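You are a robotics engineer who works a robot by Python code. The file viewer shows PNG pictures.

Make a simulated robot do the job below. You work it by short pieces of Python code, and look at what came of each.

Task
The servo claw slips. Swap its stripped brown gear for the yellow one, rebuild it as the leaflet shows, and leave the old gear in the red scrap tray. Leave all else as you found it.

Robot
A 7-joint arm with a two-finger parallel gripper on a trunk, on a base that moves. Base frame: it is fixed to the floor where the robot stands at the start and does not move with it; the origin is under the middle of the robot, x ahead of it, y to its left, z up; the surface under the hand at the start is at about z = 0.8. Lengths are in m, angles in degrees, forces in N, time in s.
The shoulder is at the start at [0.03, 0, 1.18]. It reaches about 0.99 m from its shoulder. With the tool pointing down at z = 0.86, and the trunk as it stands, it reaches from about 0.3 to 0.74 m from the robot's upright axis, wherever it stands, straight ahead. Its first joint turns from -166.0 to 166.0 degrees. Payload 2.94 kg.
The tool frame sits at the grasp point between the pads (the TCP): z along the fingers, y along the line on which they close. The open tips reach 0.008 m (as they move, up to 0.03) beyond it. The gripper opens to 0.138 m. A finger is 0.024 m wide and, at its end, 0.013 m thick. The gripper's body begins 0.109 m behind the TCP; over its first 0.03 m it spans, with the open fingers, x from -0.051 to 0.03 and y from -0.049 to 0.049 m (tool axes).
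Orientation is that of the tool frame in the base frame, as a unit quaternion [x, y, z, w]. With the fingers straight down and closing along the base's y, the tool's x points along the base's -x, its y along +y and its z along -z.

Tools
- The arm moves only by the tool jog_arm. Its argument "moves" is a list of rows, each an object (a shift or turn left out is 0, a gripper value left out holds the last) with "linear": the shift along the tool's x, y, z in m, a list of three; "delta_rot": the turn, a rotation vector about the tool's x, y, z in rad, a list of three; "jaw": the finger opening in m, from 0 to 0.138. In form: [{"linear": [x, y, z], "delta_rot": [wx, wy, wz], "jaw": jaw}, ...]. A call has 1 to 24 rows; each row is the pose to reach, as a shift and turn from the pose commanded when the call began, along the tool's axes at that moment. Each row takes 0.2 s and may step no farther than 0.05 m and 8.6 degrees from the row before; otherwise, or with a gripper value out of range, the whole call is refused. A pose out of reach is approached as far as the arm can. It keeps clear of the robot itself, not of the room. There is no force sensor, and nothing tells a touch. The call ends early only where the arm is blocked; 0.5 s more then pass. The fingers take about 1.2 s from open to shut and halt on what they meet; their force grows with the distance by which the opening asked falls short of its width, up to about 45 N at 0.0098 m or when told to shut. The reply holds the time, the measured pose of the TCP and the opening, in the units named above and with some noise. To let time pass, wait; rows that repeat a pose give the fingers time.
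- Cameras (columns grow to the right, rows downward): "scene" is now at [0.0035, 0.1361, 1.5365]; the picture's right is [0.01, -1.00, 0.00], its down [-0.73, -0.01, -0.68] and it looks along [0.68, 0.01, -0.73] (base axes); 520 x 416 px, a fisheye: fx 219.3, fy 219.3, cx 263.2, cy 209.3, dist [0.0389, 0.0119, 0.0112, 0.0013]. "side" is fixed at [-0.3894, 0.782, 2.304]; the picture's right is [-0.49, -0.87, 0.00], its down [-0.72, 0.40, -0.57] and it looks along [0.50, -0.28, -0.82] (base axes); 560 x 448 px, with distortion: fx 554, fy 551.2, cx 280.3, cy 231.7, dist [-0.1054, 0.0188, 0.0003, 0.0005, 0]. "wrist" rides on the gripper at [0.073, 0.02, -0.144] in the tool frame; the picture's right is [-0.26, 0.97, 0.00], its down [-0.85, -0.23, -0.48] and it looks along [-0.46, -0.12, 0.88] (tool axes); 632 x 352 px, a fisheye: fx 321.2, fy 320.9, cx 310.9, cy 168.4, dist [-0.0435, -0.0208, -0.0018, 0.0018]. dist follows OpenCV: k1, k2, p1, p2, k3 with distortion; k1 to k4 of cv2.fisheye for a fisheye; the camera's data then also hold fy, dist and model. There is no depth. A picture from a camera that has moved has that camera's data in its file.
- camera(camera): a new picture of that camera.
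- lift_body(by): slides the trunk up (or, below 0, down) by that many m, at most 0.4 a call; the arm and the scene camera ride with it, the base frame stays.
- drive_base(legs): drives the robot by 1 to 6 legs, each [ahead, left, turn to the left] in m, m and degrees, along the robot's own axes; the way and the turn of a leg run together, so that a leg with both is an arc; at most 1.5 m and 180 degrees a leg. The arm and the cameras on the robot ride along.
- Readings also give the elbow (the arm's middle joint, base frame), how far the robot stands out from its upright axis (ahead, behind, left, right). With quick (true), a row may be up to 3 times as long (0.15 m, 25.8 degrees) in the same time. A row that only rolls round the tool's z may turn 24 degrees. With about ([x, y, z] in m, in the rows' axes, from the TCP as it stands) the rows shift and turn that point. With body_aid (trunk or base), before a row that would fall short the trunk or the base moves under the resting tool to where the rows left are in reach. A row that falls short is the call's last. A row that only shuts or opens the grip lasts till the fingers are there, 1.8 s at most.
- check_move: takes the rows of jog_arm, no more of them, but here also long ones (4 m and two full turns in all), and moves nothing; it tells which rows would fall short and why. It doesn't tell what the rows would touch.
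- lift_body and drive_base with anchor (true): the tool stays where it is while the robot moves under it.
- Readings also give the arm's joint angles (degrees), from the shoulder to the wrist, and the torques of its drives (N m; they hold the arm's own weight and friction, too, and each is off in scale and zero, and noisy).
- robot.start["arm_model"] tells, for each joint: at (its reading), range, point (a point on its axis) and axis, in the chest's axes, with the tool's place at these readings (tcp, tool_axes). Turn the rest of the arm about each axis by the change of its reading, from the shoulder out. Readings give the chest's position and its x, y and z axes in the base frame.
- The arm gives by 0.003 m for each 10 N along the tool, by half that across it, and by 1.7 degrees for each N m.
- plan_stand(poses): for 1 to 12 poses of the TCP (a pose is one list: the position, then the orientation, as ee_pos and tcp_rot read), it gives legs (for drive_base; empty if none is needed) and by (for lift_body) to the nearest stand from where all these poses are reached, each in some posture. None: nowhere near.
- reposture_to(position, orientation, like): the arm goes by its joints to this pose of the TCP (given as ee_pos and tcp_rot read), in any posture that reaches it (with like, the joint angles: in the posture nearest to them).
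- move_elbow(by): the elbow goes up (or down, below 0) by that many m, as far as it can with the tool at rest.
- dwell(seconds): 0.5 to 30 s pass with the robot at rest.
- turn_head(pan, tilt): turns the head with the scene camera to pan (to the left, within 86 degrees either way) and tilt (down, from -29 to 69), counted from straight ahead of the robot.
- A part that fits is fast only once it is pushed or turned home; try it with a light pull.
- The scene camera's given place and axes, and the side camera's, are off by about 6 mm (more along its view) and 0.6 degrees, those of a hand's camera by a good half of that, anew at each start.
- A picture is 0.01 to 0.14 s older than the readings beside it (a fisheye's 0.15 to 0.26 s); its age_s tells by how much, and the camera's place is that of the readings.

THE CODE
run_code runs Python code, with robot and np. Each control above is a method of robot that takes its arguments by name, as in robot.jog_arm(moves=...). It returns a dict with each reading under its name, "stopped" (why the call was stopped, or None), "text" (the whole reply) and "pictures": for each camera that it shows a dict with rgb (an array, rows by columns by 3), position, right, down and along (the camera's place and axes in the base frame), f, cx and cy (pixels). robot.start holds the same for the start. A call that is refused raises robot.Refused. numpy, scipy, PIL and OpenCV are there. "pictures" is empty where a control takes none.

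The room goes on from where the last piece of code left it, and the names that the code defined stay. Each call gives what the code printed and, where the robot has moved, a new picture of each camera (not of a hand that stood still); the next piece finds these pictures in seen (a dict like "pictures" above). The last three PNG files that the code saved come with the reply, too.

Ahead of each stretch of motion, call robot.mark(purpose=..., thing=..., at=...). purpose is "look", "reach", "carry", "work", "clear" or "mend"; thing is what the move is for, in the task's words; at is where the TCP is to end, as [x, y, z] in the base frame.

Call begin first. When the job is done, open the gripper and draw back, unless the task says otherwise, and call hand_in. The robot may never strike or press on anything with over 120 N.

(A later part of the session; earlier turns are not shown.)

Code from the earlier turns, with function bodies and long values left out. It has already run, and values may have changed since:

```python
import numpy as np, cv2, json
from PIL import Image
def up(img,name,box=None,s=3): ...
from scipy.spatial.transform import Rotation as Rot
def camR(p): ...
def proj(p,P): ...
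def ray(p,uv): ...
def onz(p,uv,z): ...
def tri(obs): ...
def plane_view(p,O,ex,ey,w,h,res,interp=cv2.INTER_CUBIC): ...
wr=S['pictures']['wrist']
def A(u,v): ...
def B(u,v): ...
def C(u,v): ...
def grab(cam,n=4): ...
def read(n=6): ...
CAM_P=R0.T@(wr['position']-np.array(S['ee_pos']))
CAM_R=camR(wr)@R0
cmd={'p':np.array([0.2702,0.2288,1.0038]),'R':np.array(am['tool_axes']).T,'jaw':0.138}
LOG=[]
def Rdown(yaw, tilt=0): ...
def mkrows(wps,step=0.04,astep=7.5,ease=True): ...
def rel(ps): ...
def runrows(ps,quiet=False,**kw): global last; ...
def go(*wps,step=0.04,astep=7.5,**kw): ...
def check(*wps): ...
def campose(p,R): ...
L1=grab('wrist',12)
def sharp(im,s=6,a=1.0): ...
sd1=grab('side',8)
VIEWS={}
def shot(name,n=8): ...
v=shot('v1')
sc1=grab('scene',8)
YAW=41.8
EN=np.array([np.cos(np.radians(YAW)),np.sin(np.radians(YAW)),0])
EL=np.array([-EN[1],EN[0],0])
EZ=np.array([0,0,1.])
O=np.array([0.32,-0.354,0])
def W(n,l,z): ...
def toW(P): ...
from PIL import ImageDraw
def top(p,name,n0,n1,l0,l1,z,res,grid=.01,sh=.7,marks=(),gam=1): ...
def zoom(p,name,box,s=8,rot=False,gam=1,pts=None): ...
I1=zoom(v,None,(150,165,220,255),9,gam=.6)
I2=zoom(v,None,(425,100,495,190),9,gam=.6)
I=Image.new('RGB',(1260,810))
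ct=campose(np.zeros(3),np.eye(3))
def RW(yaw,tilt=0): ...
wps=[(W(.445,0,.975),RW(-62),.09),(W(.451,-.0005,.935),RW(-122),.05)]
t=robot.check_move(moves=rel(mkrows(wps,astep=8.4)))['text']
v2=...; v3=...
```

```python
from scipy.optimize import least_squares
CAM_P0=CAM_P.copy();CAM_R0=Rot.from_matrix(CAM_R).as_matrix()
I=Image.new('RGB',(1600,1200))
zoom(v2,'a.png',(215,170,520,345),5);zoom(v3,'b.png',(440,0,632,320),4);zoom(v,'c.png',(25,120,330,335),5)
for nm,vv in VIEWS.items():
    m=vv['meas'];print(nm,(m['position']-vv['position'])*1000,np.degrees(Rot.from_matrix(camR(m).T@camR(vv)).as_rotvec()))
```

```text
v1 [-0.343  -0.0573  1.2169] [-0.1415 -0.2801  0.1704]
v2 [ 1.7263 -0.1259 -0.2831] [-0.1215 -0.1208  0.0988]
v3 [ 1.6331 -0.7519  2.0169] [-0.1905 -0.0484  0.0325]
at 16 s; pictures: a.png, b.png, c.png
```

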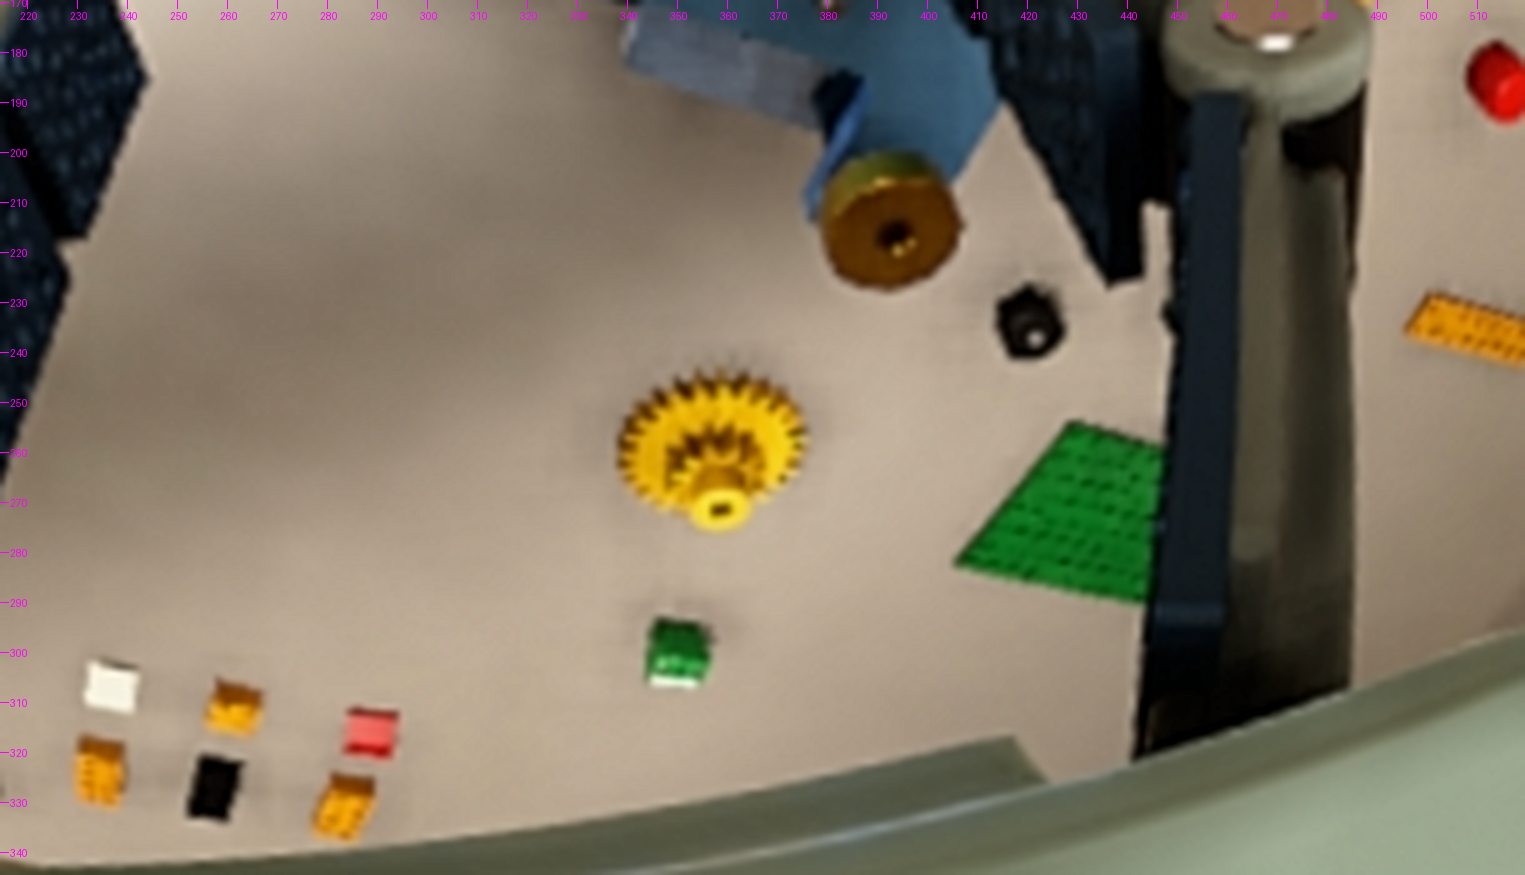

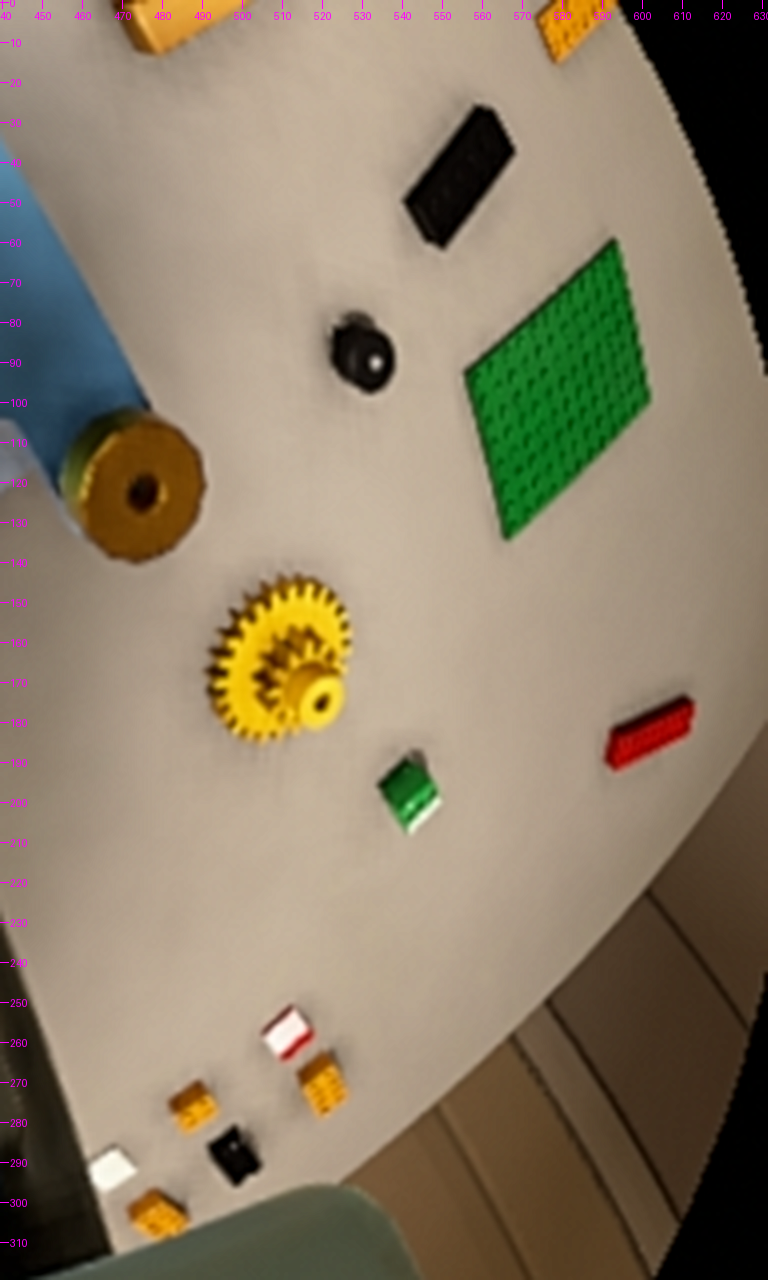

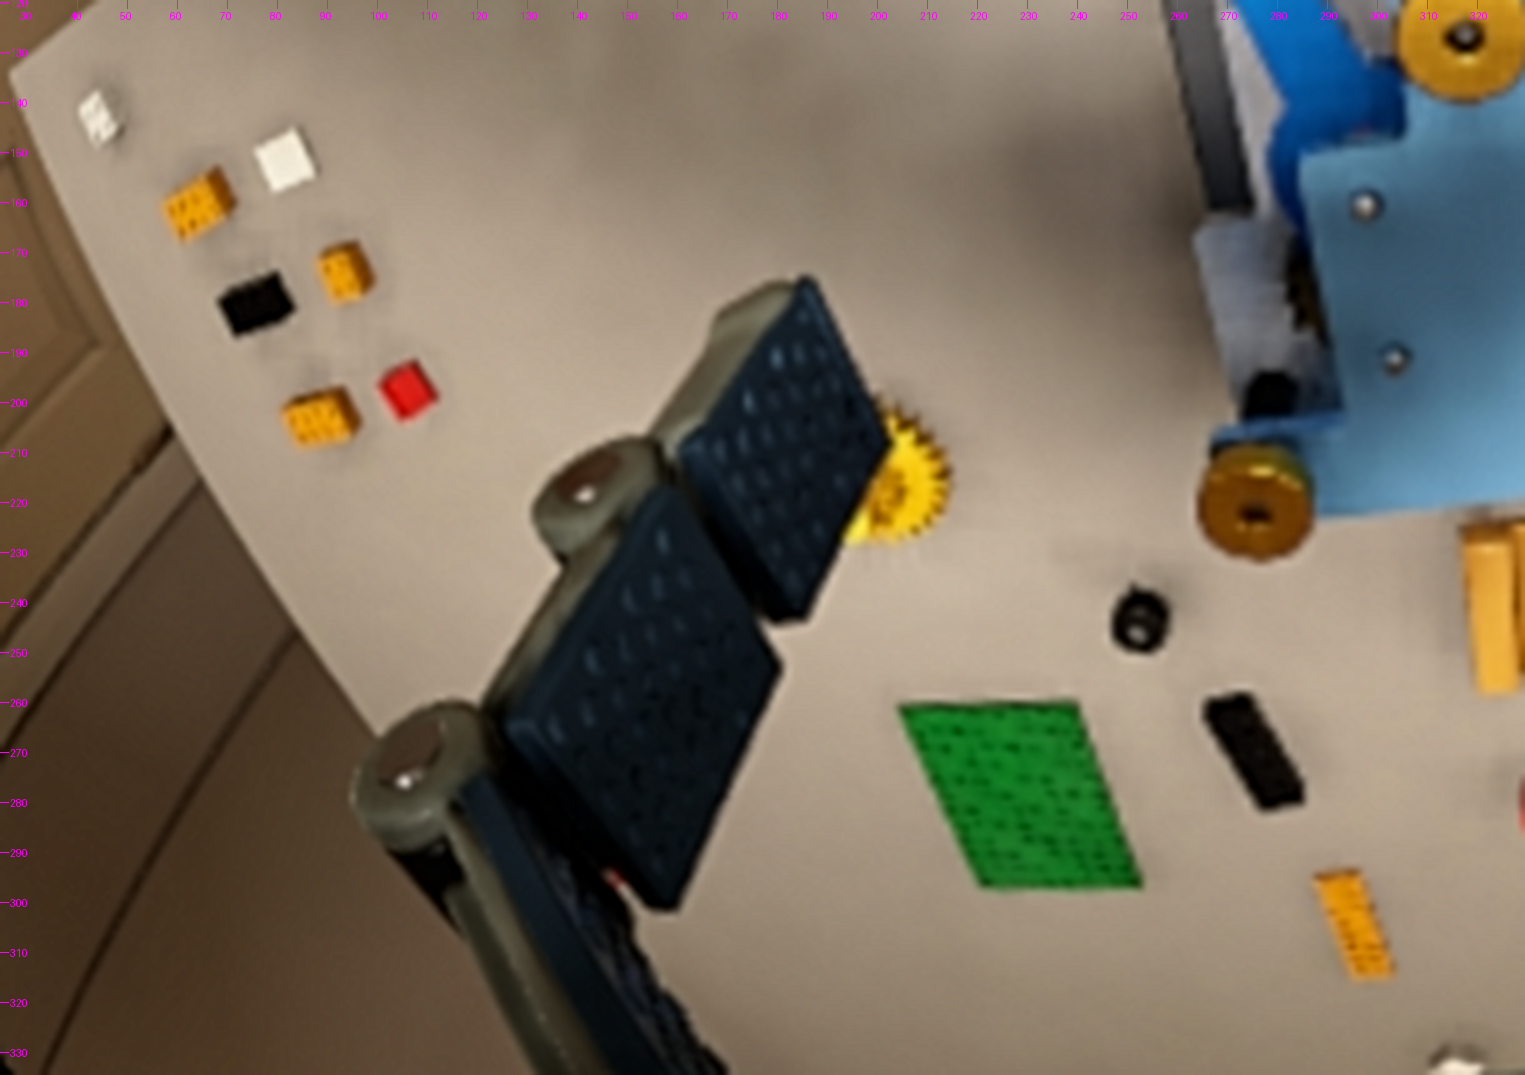

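```python
def blob(p,uv,r=9):
    u,w=int(round(uv[0])),int(round(uv[1]));im=p['rgb'][w-r:w+r+1,u-r:u+r+1].astype(float)
    bg=np.median(np.concatenate([im[0],im[-1],im[:,0],im[:,-1]]),0);d=np.linalg.norm(im-bg,axis=2)
    m=(d>0.4*np.percentile(d,85)).astype(np.uint8);n,lb=cv2.connectedComponents(m);m=lb==lb[r,r]
    Y,X=np.nonzero(m);return (X.mean()+u-r,Y.mean()+w-r)
OBS={
'nF':{'v1':(317.4,126.7),'v2':(311.1,117.9),'v3':(304.6,144.3)},
'nR':{'v1':(275.6,222.2),'v2':(393.0,216.6),'v3':(475.2,122.5)},
'nL':{'v1':(384.6,209.0),'v2':(457.6,99.5)},
'hFL':{'v1':(346.8,154.3),'v2':(366.2,102.2),'v3':(325.1,76.2)},
'hFR':{'v1':(297.4,160.4),'v2':(341.8,155.1)},
'hBR':{'v1':(303.4,191.3),'v2':(380.4,169.1),'v3':(414.0,101.5)},
'hBL':{'v1':(349.7,185.1),'v3':(371.3,41.6)},
'yg':{'v2':(358.4,271.3),'v3':(519.7,175.0)},
'g1':{'v1':(203.6,260.4),'v2':(404.6,282.4),'v3':(566,134.8)},
'g2':{'v1':(239.8,259.8),'v2':(428.6,253.8),'v3':(555.4,92.6)},
'g3':{'v1':(253,297.2),'v3':(593,58.6)},
'g4':{'v1':(220.4,297),'v3':(602.2,99.8)},
'base_FL':{'v1':(376.8,81.6),'v2':(324.3,19.8),'v3':(240.5,54.7)},
}
for nm,o in {'white':{'v1':(81.5,151.5),'v2':(236.5,306.5),'v3':(467,291.5)},'black':{'v1':(75.5,180),'v2':(257,327),'v3':(498,288)},
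 'or1':{'v1':(93,174),'v2':(261,311),'v3':(487.5,276)},'or2':{'v1':(88,203),'v2':(283,331),'v3':(520,270)},'led':{'v1':(252.5,244),'v2':(420,234),'v3':(530,88)},
 'bb':{'v1':(419,49),'v3':(175,39)},'bb2':{'v1':(275,270),'v3':(554,43)}}.items():
    OBS[nm]={k:blob(VIEWS[k],uv,21 if nm.startswith('bb') else 10) for k,uv in o.items()}
FING=[(.138,-1,1,(186.3,174.6)),(.138,-1,-1,(202.6,208.3)),(.138,1,1,(436.2,113.8)),(.138,1,-1,(440.4,154.2)),
      (.09,-1,1,(229.9,152.2)),(.09,-1,-1,(243.6,184.8)),(.09,1,1,(385.8,112.6)),(.05,-1,1,(263.4,140.8)),(.05,-1,-1,(275.5,174)),(.05,1,1,(349.8,118.4))]
def mkcam(p,R,cp,cR):
    c={k:wr[k] for k in('f','fy','cx','cy','dist','model')};c['position']=p+R@cp;c['right'],c['down'],c['along']=cR@R.T;return c
def BA(OBS,FING,sp=.0005,sr=.15,verbose=True):
    names=list(OBS);vs=sorted({k for o in OBS.values() for k in o});ws=sorted({f[0] for f in FING})
    X0=[tri([(VIEWS[k],uv) for k,uv in OBS[n].items()])[0] for n in names]
    x0=np.concatenate([np.zeros(6+6*len(vs)),[.02]*len(ws),[.012],np.ravel(X0)])
    def un(x):
        cp=CAM_P0+x[:3];cR=CAM_R0@Rot.from_rotvec(x[3:6]).as_matrix().T
        cams={k:mkcam(VIEWS[k]['tp']+x[6+6*i:9+6*i],Rot.from_rotvec(x[9+6*i:12+6*i]).as_matrix()@VIEWS[k]['tR'],cp,cR) for i,k in enumerate(vs)}
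        o=6+6*len(vs);return cp,cR,cams,dict(zip(ws,x[o:o+len(ws)])),x[o+len(ws)],x[o+len(ws)+1:].reshape(-1,3)
    def f(x):
        cp,cR,cams,zt,hw,X=un(x);r=[]
        for k in vs:
            idx=[i for i,n in enumerate(names) if k in OBS[n]]
            r.append(((proj(cams[k],X[idx])-np.array([OBS[names[i]][k] for i in idx]))/.4).ravel())
        c=mkcam(np.zeros(3),np.eye(3),cp,cR)
        r.append(((proj(c,[[sx*hw,sy*w/2,zt[w]] for w,sy,sx,uv in FING])-np.array([q[3] for q in FING]))/.7).ravel())
        r+= [x[:3]/.003,x[3:6]/np.radians(.35),[(hw-.012)/.0005,(zt[.138]-.008)/.001]]
        for i in range(len(vs)): r+=[x[6+6*i:9+6*i]/sp,x[9+6*i:12+6*i]/np.radians(sr)]
        return np.concatenate(r)
    s=least_squares(f,x0,loss='soft_l1',f_scale=1.5,x_scale=.001);cp,cR,cams,zt,hw,X=un(s.x)
    sd_=np.sqrt(np.diag(np.linalg.inv(s.jac.T@s.jac)))
    if verbose:
        print('cam d mm',s.x[:3]*1e3,'+-',sd_[:3]*1e3,'deg',np.degrees(s.x[3:6]),'+-',np.degrees(sd_[3:6]),'tips',zt,hw)
        for i,k in enumerate(vs):print(k,(s.x[6+6*i:9+6*i]*1e3).round(2),np.degrees(s.x[9+6*i:12+6*i]).round(2))
        for i,n in enumerate(names):print(n,(toW(X[i])*1e3).round(1),[float(np.linalg.norm(proj(cams[k],X[i])[0]-uv).round(1)) for k,uv in OBS[n].items()])
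        c=mkcam(np.zeros(3),np.eye(3),cp,cR);print((proj(c,[[sx*hw,sy*w/2,zt[w]] for w,sy,sx,uv in FING])-np.array([q[3] for q in FING])).round(1).tolist())
    return cp,cR,cams,zt,dict(zip(names,X))
cp,cR,cams,zt,PT=BA(OBS,FING)
```

```text
cam d mm [ 1.5809 -0.009   4.4154] +- [0.5383 0.5156 1.1201] deg [ 0.0431  0.103  -0.4418] +- [0.1274 0.1687 0.1636] tips {0.05: np.float64(0.028276502400555206), 0.09: np.float64(0.024036625743900426), 0.138: np.float64(0.007639705028902174)} 0.01161771351895743
v1 [-0.09 -0.18 -0.51] [-0.02 -0.02 -0.54]
v2 [-0.02  0.02  0.09] [0.05 0.1  0.22]
v3 [0.11 0.16 0.37] [-0.08 -0.05  0.05]
nF [445.2  -0.8 892.2] [0.3, 0.1, 0.2]
nR [535.6 -70.6 893.8] [0.2, 0.2, 0.1]
nL [551.5  43.4 891.8] [0.0, 0.0]
hFL [483.7  18.2 882.2] [0.1, 0.2, 0.0]
hFR [477.7 -29.6 881.3] [0.2, 0.2]
hBR [512.5 -33.7 882.7] [0.1, 0.2, 0.1]
hBL [519.   13.5 881.4] [0.1, 0.0]
yg [ 556.6 -206.4  828.9] [0.0, 0.0]
g1 [ 649.5 -246.7  801.4] [0.2, 0.2, 0.3]
g2 [ 659.1 -183.1  802.4] [0.2, 0.1, 0.1]
g3 [ 753.  -198.9  802.2] [0.3, 0.3]
g4 [ 740.7 -259.2  804.9] [0.1, 0.1]
base_FL [441.   71.  806.9] [0.7, 0.6, 0.0]
white [ 407.1 -363.8  802.7] [0.6, 0.1, 0.7]
black [ 446.7 -410.3  806.1] [0.0, 0.1, 0.1]
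or1 [ 447.7 -359.   804.9] [0.1, 0.1, 0.0]
or2 [ 492.7 -409.9  804.5] [0.1, 0.2, 0.1]
led [ 624.7 -145.1  810. ] [0.1, 0.2, 0.1]
bb [413.7 130.3 801.5] [0.3, 0.2]
bb2 [ 688.3 -132.3  807.7] [0.0, 0.0]
[[-0.2, 0.3], [-0.0, -0.0], [0.2, -0.1], [-0.2, -0.7], [0.3, -0.4], [0.4, 0.5], [-0.3, 0.5], [0.1, -0.6], [0.3, 0.5], [-0.5, 0.3]]
at 16 s; pictures: none, as the robot has not moved
```

```python
CAM_P,CAM_R=cp,cR
for k in VIEWS: VIEWS[k].update(cams[k])
NF=toW(PT['nF'])[:2];NR=toW(PT['nR'])[:2];NL=toW(PT['nL'])[:2]
ZN=0.9128
robot.mark(purpose='reach',thing='front thumb nut',at=list(W(*NF,ZN)))
go((W(*NF,.925),RW(-132),.042),(W(*NF,ZN),RW(-136),.038),(W(*NF,ZN),RW(-136),.038))
v4=shot('v4')
zoom(v4,'a.png',(230,90,400,230),7,pts=proj(v4,[W(NF[0]+.012*np.cos(a),NF[1]+.012*np.sin(a),.8922) for a in np.linspace(0,6.28,40)]+[W(*NF,.8922)]))
ct=campose(np.zeros(3),np.eye(3));print(proj(ct,[[0,0,ZN-.8922]]))
```

```text
t 17.5 pos [0.652, -0.0583, 0.9142] err mm [-0.4 -0.5  1.4] deg [-0.01 -0.16 -0.17] w 0.0379 q [22.1, 33.3, 26.2, 119.9, -27.1, 32.4, 159.8] tq [0.95, -18.76, 0.7, -5.4, -0.09, -0.22, 0.12] stopped None
[[311.0913 153.3162]]
at 18 s; pictures: scene, wrist, side, a.png
```

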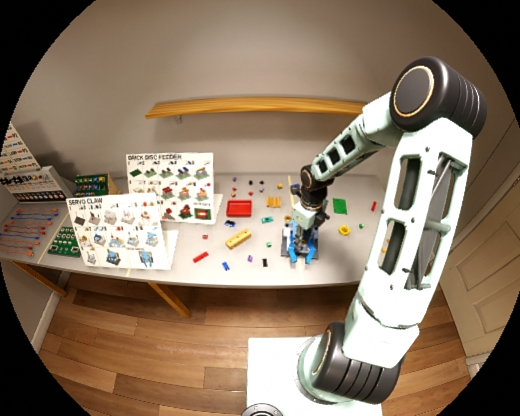

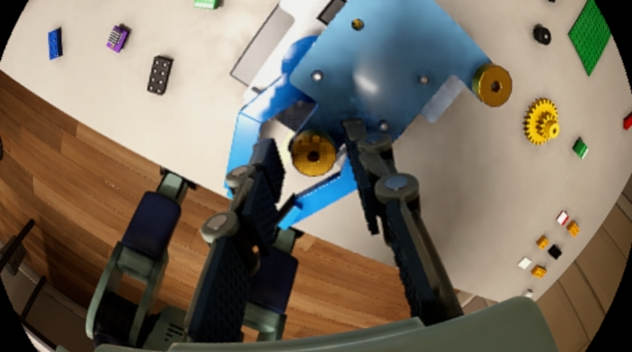

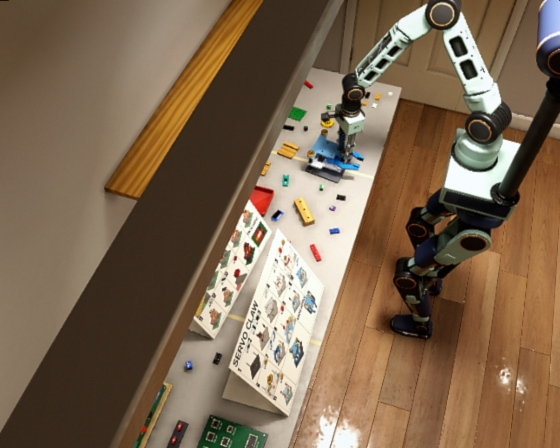

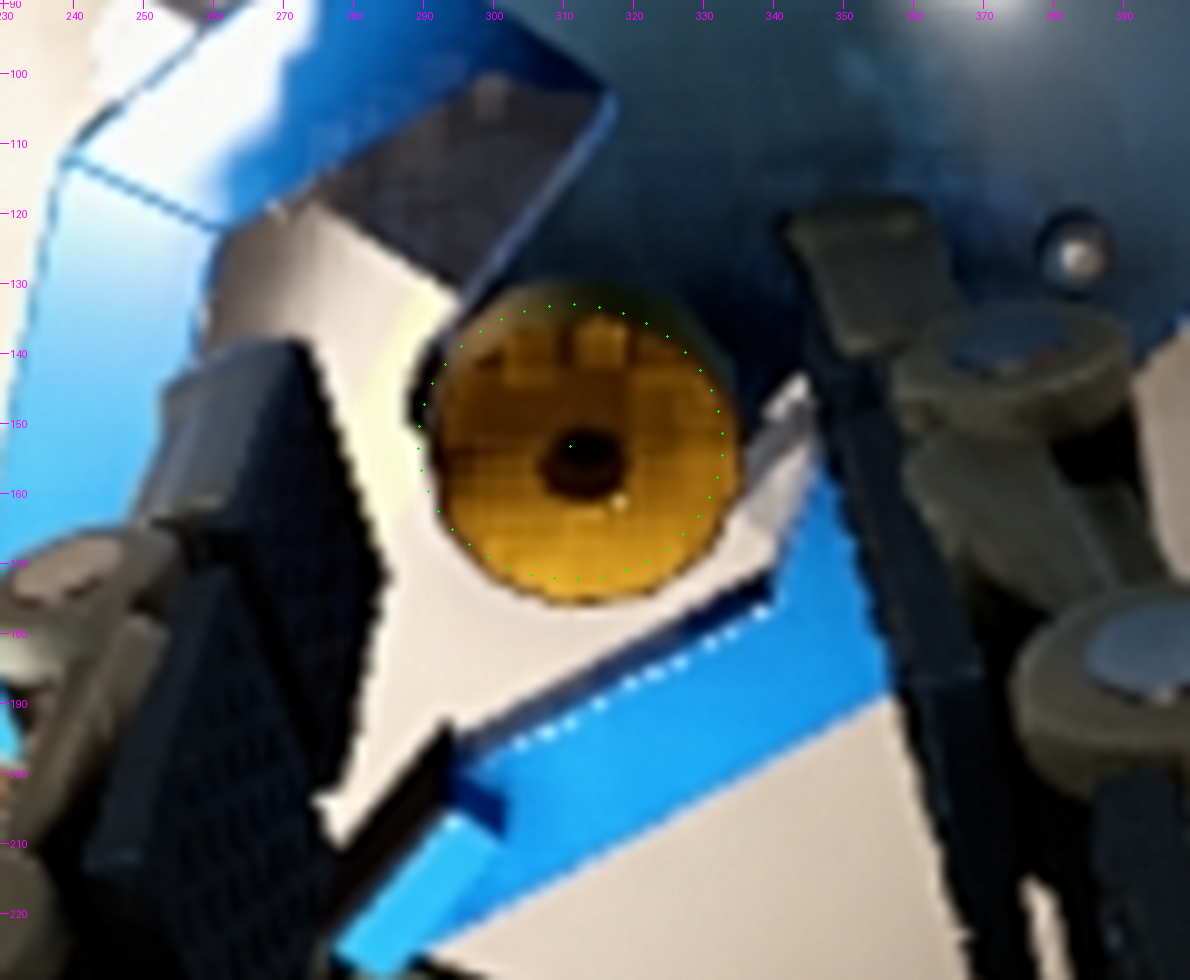

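```python
from scipy.ndimage import map_coordinates,gaussian_filter1d
def samp(p,P):
    uv=proj(p,P.reshape(-1,3));im=p['rgb'].astype(float)
    return np.stack([map_coordinates(im[...,c],[uv[:,1],uv[:,0]],order=3,mode='nearest') for c in range(3)],-1).reshape(P.shape[:-1]+(3,))
def circ(p,X,r,dr=.002,angs=None,fixr=False,it=2,sign=0,n=48):
    X=np.array(X,float)
    a=np.linspace(0,2*np.pi,n,endpoint=False) if angs is None else np.radians(angs)
    D=np.cos(a)[:,None]*EN+np.sin(a)[:,None]*EL
    for _ in range(it):
        rr=np.linspace(r-dr,r+dr,41);I=samp(p,X+D[:,None]*rr[None,:,None]);I=np.sqrt(np.clip(I,1,None))
        G=gaussian_filter1d(I,1.5,axis=1,order=1);g=np.linalg.norm(G,axis=2) if sign==0 else sign*G.sum(2)
        k=g[:,2:-2].argmax(1)+2;R_=rr[k];w=np.sqrt(np.clip(g[np.arange(len(a)),k],1e-3,None));w/=w.mean()
        E=np.stack([np.cos(a)*R_,np.sin(a)*R_],1)
        s=least_squares(lambda x:w*(np.hypot(E[:,0]-x[0],E[:,1]-x[1])-(r if fixr else x[2]))*1e3,[0,0,r],loss='cauchy',f_scale=.25,x_scale=.001)
        X=X+s.x[0]*EN+s.x[1]*EL;r=r if fixr else s.x[2];dr=max(dr*.7,.0009)
    return X,r,float(np.median(np.abs(s.fun)))
def show_circ(items,name,half=.02,res=.0001):
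    ims=[]
    for p,X,r in items:
        w=toW(X);h=max(r*1.6,.006);ims.append(top(p,None,w[0]-h,w[0]+h,w[1]-h,w[1]+h,w[2],2*h/300,0,0,[(w[0],w[1],r)],.75).resize((300,300)))
    n=len(ims);I=Image.new('RGB',(300*min(n,6),300*((n+5)//6)))
    for i,m in enumerate(ims):I.paste(m,(300*(i%6),300*(i//6)))
    I.save(name)
RAD={'nF':.012,'nR':.012,'nL':.012,'hFL':.0028,'hFR':.0028,'hBR':.0028,'hBL':.0028,'yg':.007}
for n,uv in {'nF':(313,155.8),'hFR':(382.7,125.2),'hFL':(317,76.5),'hBL':(357.5,24),'hBR':(423,79),'nR':(495,87),'yg':(553,131)}.items(): OBS[n]['v4']=uv
items=[]
for n,r in RAD.items():
    for k,uv in OBS[n].items():
        X,rr,e=circ(VIEWS[k],onz(VIEWS[k],uv,PT[n][2])[0],r,.0015);u=proj(VIEWS[k],X)[0];print(n,k,np.round(u-uv,1),round(rr*1e3,2),round(e,2));items.append((VIEWS[k],X,rr))
show_circ(items,'a.png')
```

```text
nF v1 [0.  0.1] 12.63 0.38
nF v2 [0.1 0.8] 12.35 0.19
nF v3 [0.2 1.5] 12.5 0.19
nF v4 [0.3 0.7] 12.43 0.14
nR v1 [-0.1 -0.2] 12.51 0.24
nR v2 [0.6 0.4] 11.76 0.34
nR v3 [0.2 0.2] 12.6 0.23
nR v4 [ 0.4 -0.9] 12.52 0.12
nL v1 [-0.1  0.3] 12.76 0.26
nL v2 [0.6 0.9] 12.8 0.18
hFL v1 [0.2 0.2] 1.59 0.14
hFL v2 [ 0.7 -0.5] 2.63 0.13
hFL v3 [0.5 1.4] 1.94 0.05
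hFL v4 [ 0.2 -0.2] 1.62 0.11
hFR v1 [ 0.1 -0.1] 1.57 0.1
hFR v2 [0.5 0.3] 1.35 0.09
hFR v4 [ 0.3 -1.2] 2.88 0.21
hBR v1 [ 0.  -0.1] 1.38 0.09
hBR v2 [-0.2  0. ] 1.31 0.24
hBR v3 [1.4 1.2] 1.79 0.05
hBR v4 [1.  0.4] 1.6 0.17
hBL v1 [0.1 0.4] 2.38 0.11
hBL v3 [0.8 0.5] 3.15 0.06
hBL v4 [-0.   0.2] 3.19 0.05
yg v2 [ 0.2 -0.3] 7.6 0.42
yg v3 [ 0.1 -0.3] 8.01 0.26
yg v4 [ 0.4 -0.9] 7.87 0.14
at 18 s; pictures: a.png
```

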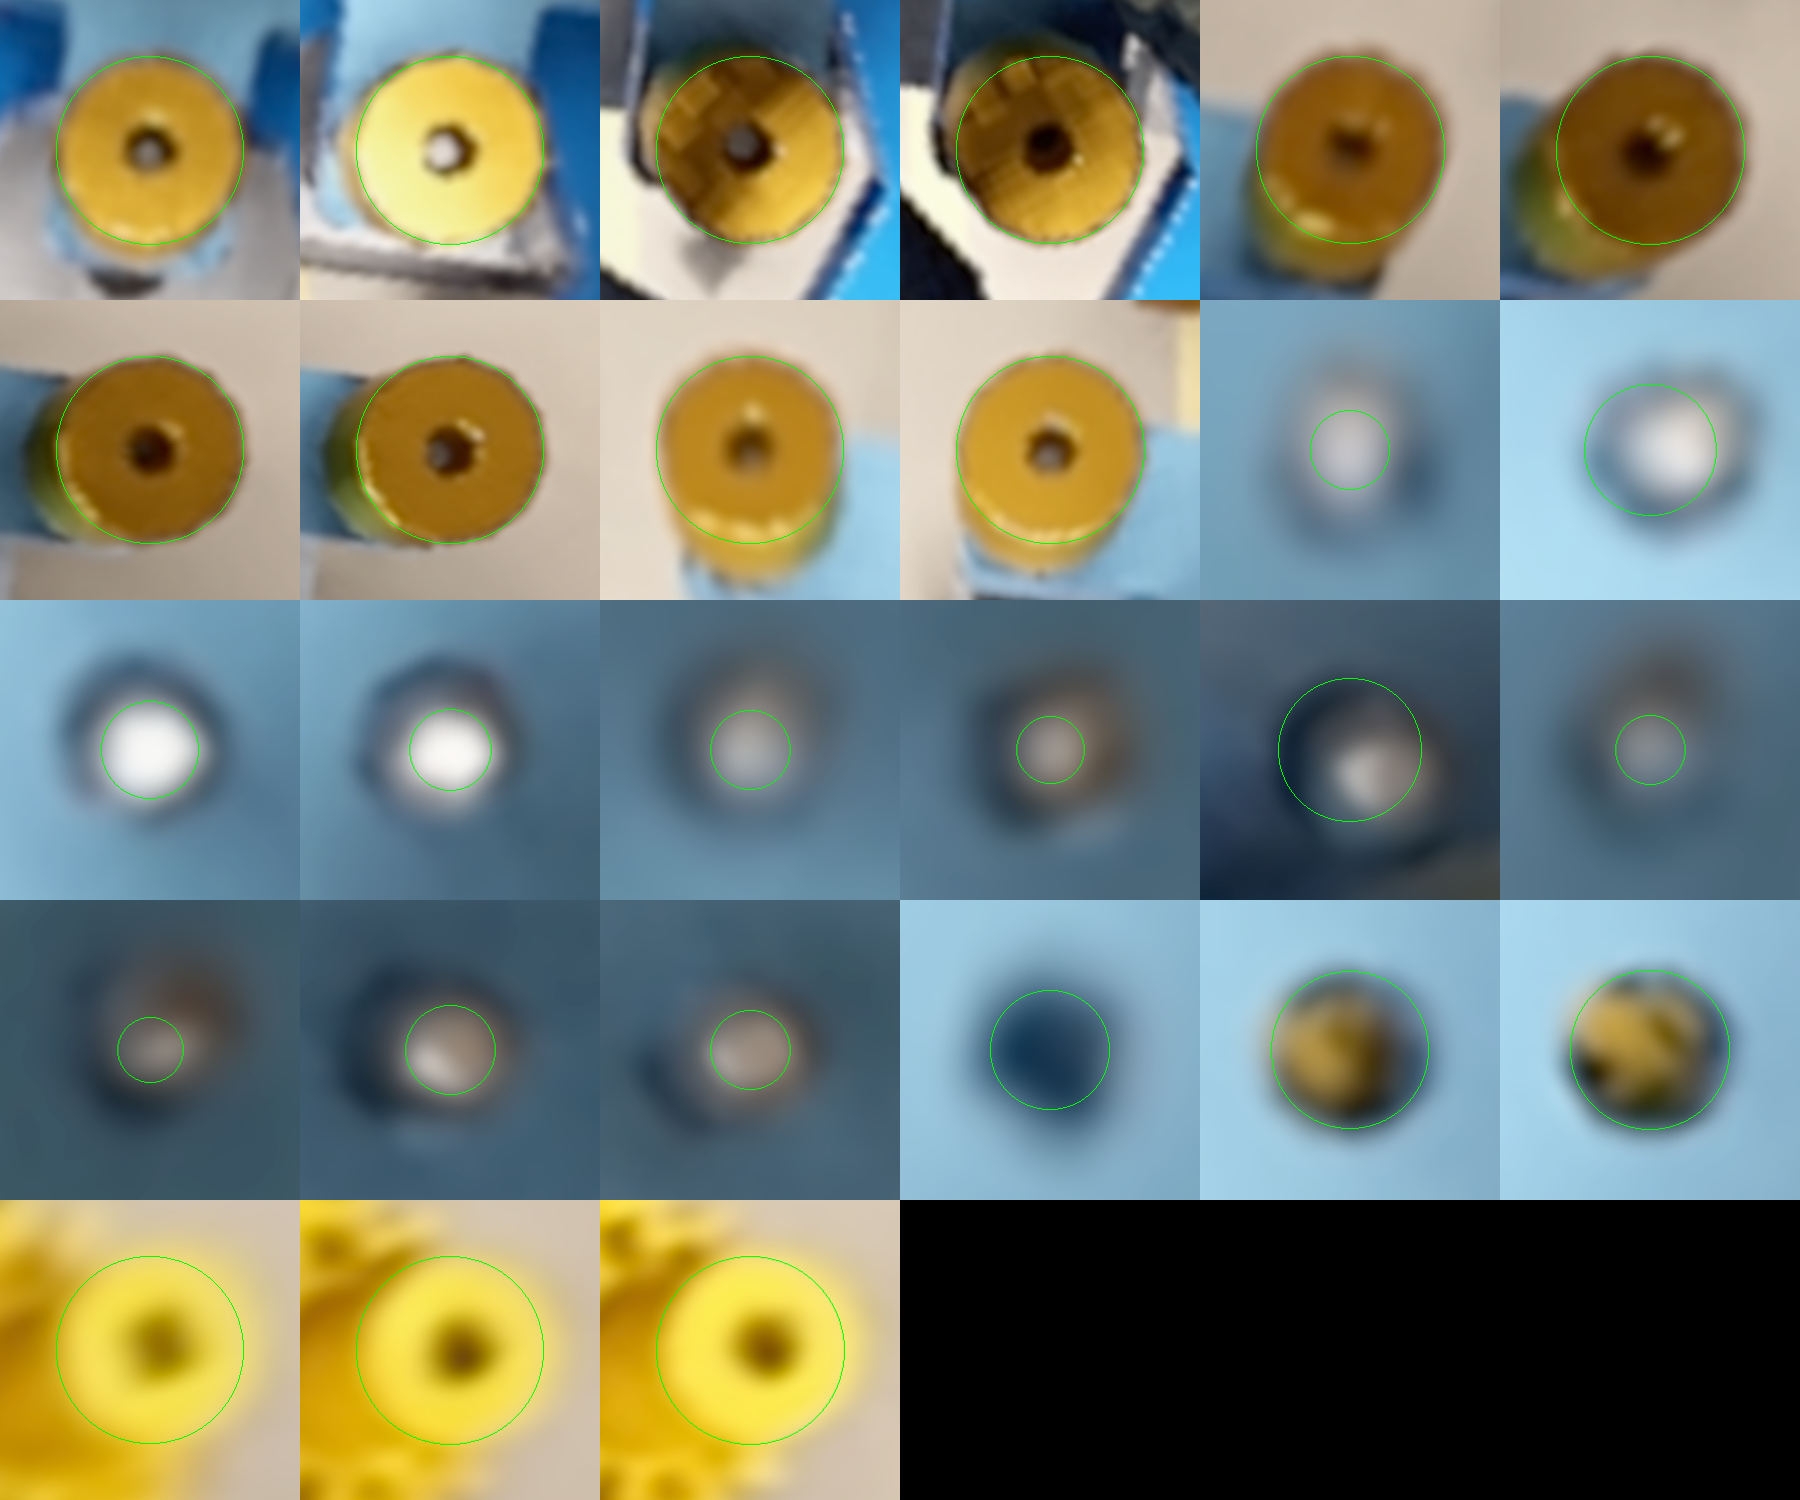

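```python
for n in('nF','nR','nL','hBL','hFL','hFR','hBR'):
    for k,uv in list(OBS[n].items()):
        r={'n':.0124,'h':.0016}[n[0]] if n!='hBL' else .003
        X,rr,e=circ(VIEWS[k],onz(VIEWS[k],uv,PT[n][2])[0],r,.0012,fixr=n[0]=='n',sign=-1 if r==.0016 else 0);OBS[n][k]=tuple(proj(VIEWS[k],X)[0])
OBS['yg']['v4']=tuple(np.array(proj(v4,circ(v4,onz(v4,(553,131),.829)[0],.0025,.001,sign=1)[0])[0]))
for nm,uv in {'white':(525,263),'black':(554,251),'or1':(543,242),'or2':(573,229),'led':(542,35),'bb':(160,75)}.items(): OBS[nm]['v4']=blob(v4,uv,23 if nm=='bb' else 12 if nm=='led' else 9)
OBS['base_FL']['v4']=(230.3,74.3)
FING+=[(.038,-1,1,(273.3,138.3)),(.038,-1,-1,(284.8,171.5)),(.038,1,1,(340.8,120.3))]
cp,cR,cams,zt,PT=BA(OBS,FING,.0008,.2)
CAM_P,CAM_R=cp,cR
for k in cams: VIEWS[k].update(cams[k])
def intool(X,c): # point in the tool frame of a view
    return CAM_P+CAM_R.T@(camR(c)@(X-c['position']))
print(intool(PT['nF'],v4)*1e3)
```

```text
cam d mm [ 1.2861 -0.1823  4.496 ] +- [0.5531 0.5222 1.1232] deg [ 0.0135  0.1543 -0.4305] +- [0.1326 0.174  0.1686] tips {0.038: np.float64(0.02841542663756421), 0.05: np.float64(0.028143270910524567), 0.09: np.float64(0.023978556069385513), 0.138: np.float64(0.007638200477036545)} 0.01153252624387619
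v1 [ 0.35 -0.45 -0.57] [-0.08 -0.03 -0.49]
v2 [-0.09 -0.54  0.26] [0.04 0.1  0.4 ]
v3 [0.27 0.06 0.26] [-0.14 -0.03  0.26]
v4 [-0.56  1.24  0.01] [ 0.07 -0.06 -0.25]
nF [444.9  -1.3 893.6] [0.1, 0.1, 0.1, 0.2]
nR [535.8 -71.2 892.8] [0.2, 0.3, 0.2, 0.2]
nL [551.9  42.7 892.2] [0.1, 0.1]
hFL [483.3  17.6 883.4] [0.1, 0.3, 0.1, 0.1]
hFR [477.  -29.6 883.3] [0.2, 0.7, 0.3]
hBR [512.3 -34.5 882.5] [0.3, 0.5, 0.6, 0.6]
hBL [518.8  13.1 882.2] [0.2, 0.2, 0.3]
yg [ 557.4 -207.8  827.6] [0.0, 0.2, 0.2]
g1 [ 651.5 -248.9  798.8] [0.2, 0.2, 0.3]
g2 [ 661.  -184.9  799.7] [0.1, 0.1, 0.0]
g3 [ 756.8 -201.4  798.4] [0.3, 0.2]
g4 [ 744.1 -262.   801.5] [0.1, 0.1]
base_FL [440.6  70.4 806.7] [0.5, 0.4, 0.4, 0.3]
white [ 407.6 -365.6  801.6] [0.5, 0.0, 0.6, 0.1]
black [ 447.6 -414.2  803.4] [0.1, 0.1, 0.3, 0.1]
or1 [ 448.5 -361.9  802.7] [0.1, 0.1, 0.1, 0.1]
or2 [ 494.  -413.7  802. ] [0.2, 0.2, 0.1, 0.1]
led [ 626.1 -146.4  807.6] [0.2, 0.2, 0.1, 0.3]
bb [413.4 129.5 802.3] [0.1, 0.2, 0.1]
bb2 [ 690.8 -133.9  804.6] [0.1, 0.1]
[[-0.2, 0.3], [-0.1, -0.2], [0.4, -0.2], [-0.0, -1.0], [0.4, -0.4], [0.4, 0.4], [-0.1, 0.5], [0.2, -0.6], [0.3, 0.4], [-0.3, 0.3], [0.3, -0.8], [0.6, 0.4], [-1.9, 0.8]]
[-1.7749  0.783  19.2546]
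at 18 s; pictures: none, as the robot has not moved
```

```python
pg=cmd['p']+cmd['R']@np.array([-.0016,.0007,0]);pg[2]=.9132
robot.mark(purpose='work',thing='front thumb nut (unscrew)',at=list(pg))
go((pg,None,.030),(pg,None,.014),(pg,None,.014),(pg,None,.014))
v5=shot('v5',4)
go((pg,RW(-88),.014),astep=24)
v6=shot('v6',4)
def pair(ims,name):
    I=Image.new('RGB',(sum(i.width for i in ims),max(i.height for i in ims)));x=0
    for i in ims: I.paste(i,(x,0));x+=i.width
    I.save(name)
pair([zoom(q,None,(265,110,365,200),8,gam=.7) for q in(v5,v6)],'a.png')
pair([top(q,None,.38,.6,-.11,.09,.882,.00025,.02) for q in(v5,v6)],'b.png')
```

```text
t 18.6 pos [0.6549, -0.0596, 0.9119] err mm [ 1.9 -0.1 -1.3] deg [ 0.08 -0.08 -0.17] w 0.0257 q [20.7, 32.9, 24.2, 119.9, -25.0, 31.9, 157.6] tq [1.73, -18.66, 0.08, -5.89, -0.25, 0.2, 0.16] stopped None
t 19.4 pos [0.6551, -0.0596, 0.912] err mm [ 2.1 -0.1 -1.2] deg [0.   0.   0.04] w 0.0257 q [29.7, 35.7, 35.0, 119.9, -35.9, 34.8, 118.6] tq [2.21, -18.02, 0.3, -5.8, -0.59, 0.68, 0.07] stopped None
at 19 s; pictures: scene, wrist, side, a.png, b.png
```

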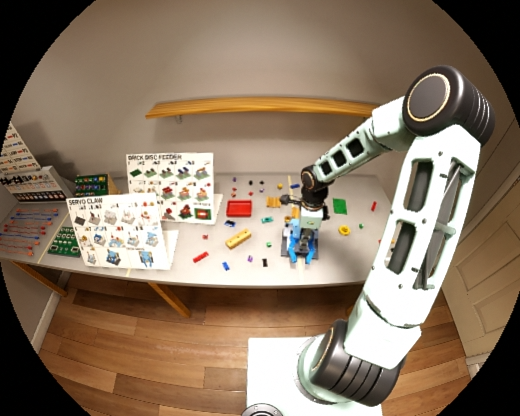

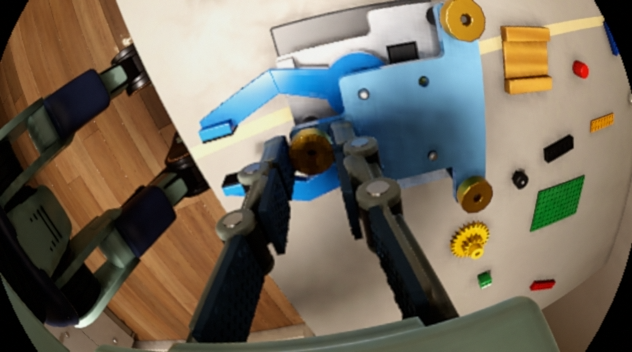

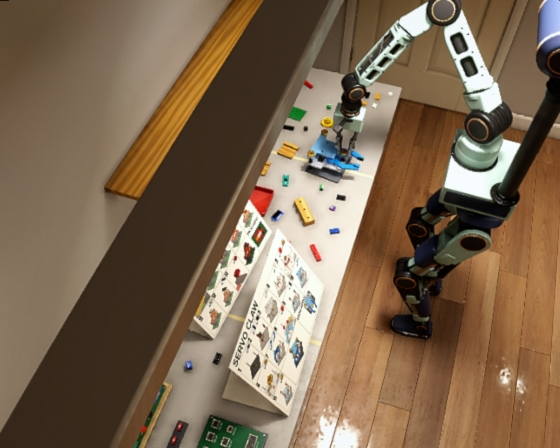

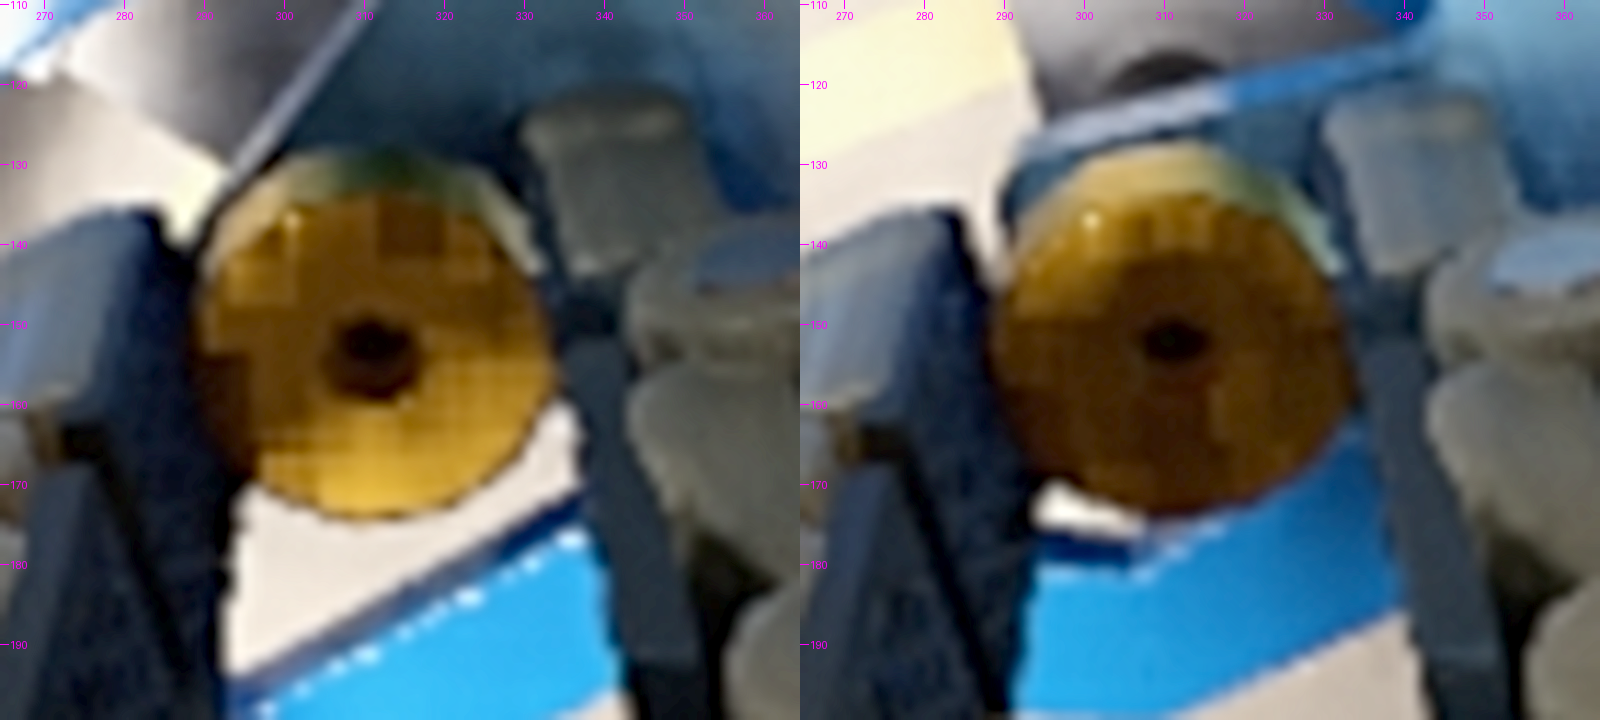

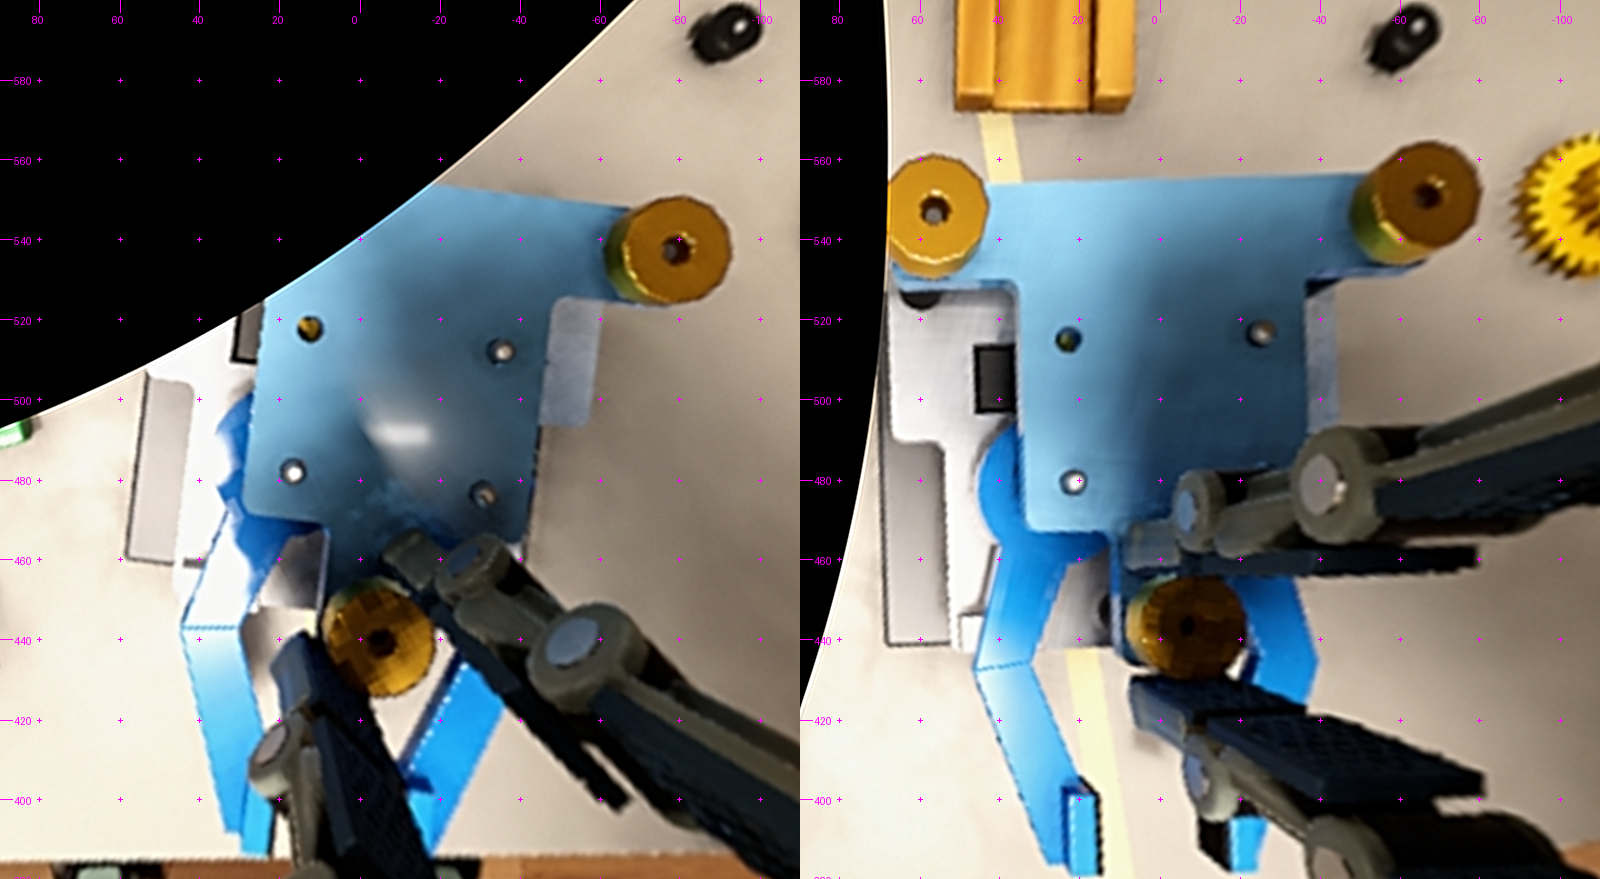

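```python
r=robot.camera(camera='wrist')['pictures']['wrist'];print(r['age_s'],r['right'],v6['right'])
def rep(r):
    e=np.array(r['ee_pos'])-cmd['p'];er=np.degrees(Rot.from_matrix(Rot.from_quat(r['tcp_rot']).as_matrix()@cmd['R'].T).as_rotvec())
    print('t',r['time_s'],'err mm',np.round(e*1000,1),'deg',np.round(er,2),'w',r['width'],'q',r['joint angles'],'tq',r['joint torques'])
rep(robot.dwell(seconds=.5))
v7=shot('v7',4)
pair([top(q,None,.38,.6,-.11,.09,.882,.00025,.02) for q in(v6,v7)],'b.png')
sc2=grab('scene',4)
pair([zoom(q,None,(265,205,335,275),10) for q in(sc1,sc2)],'a.png')
```

```text
0.235 [0.8778 0.479  0.0026] [0.876  0.4824 0.0014]
t 19.9 err mm [ 2.1 -0.1 -1.2] deg [0.   0.   0.04] w 0.0257 q [29.7, 35.8, 35.0, 119.9, -35.9, 34.9, 118.5] tq [1.82, -18.21, 0.07, -5.47, -0.47, 0.97, 0.11]
at 20 s; pictures: scene, wrist, side, b.png, a.png
```

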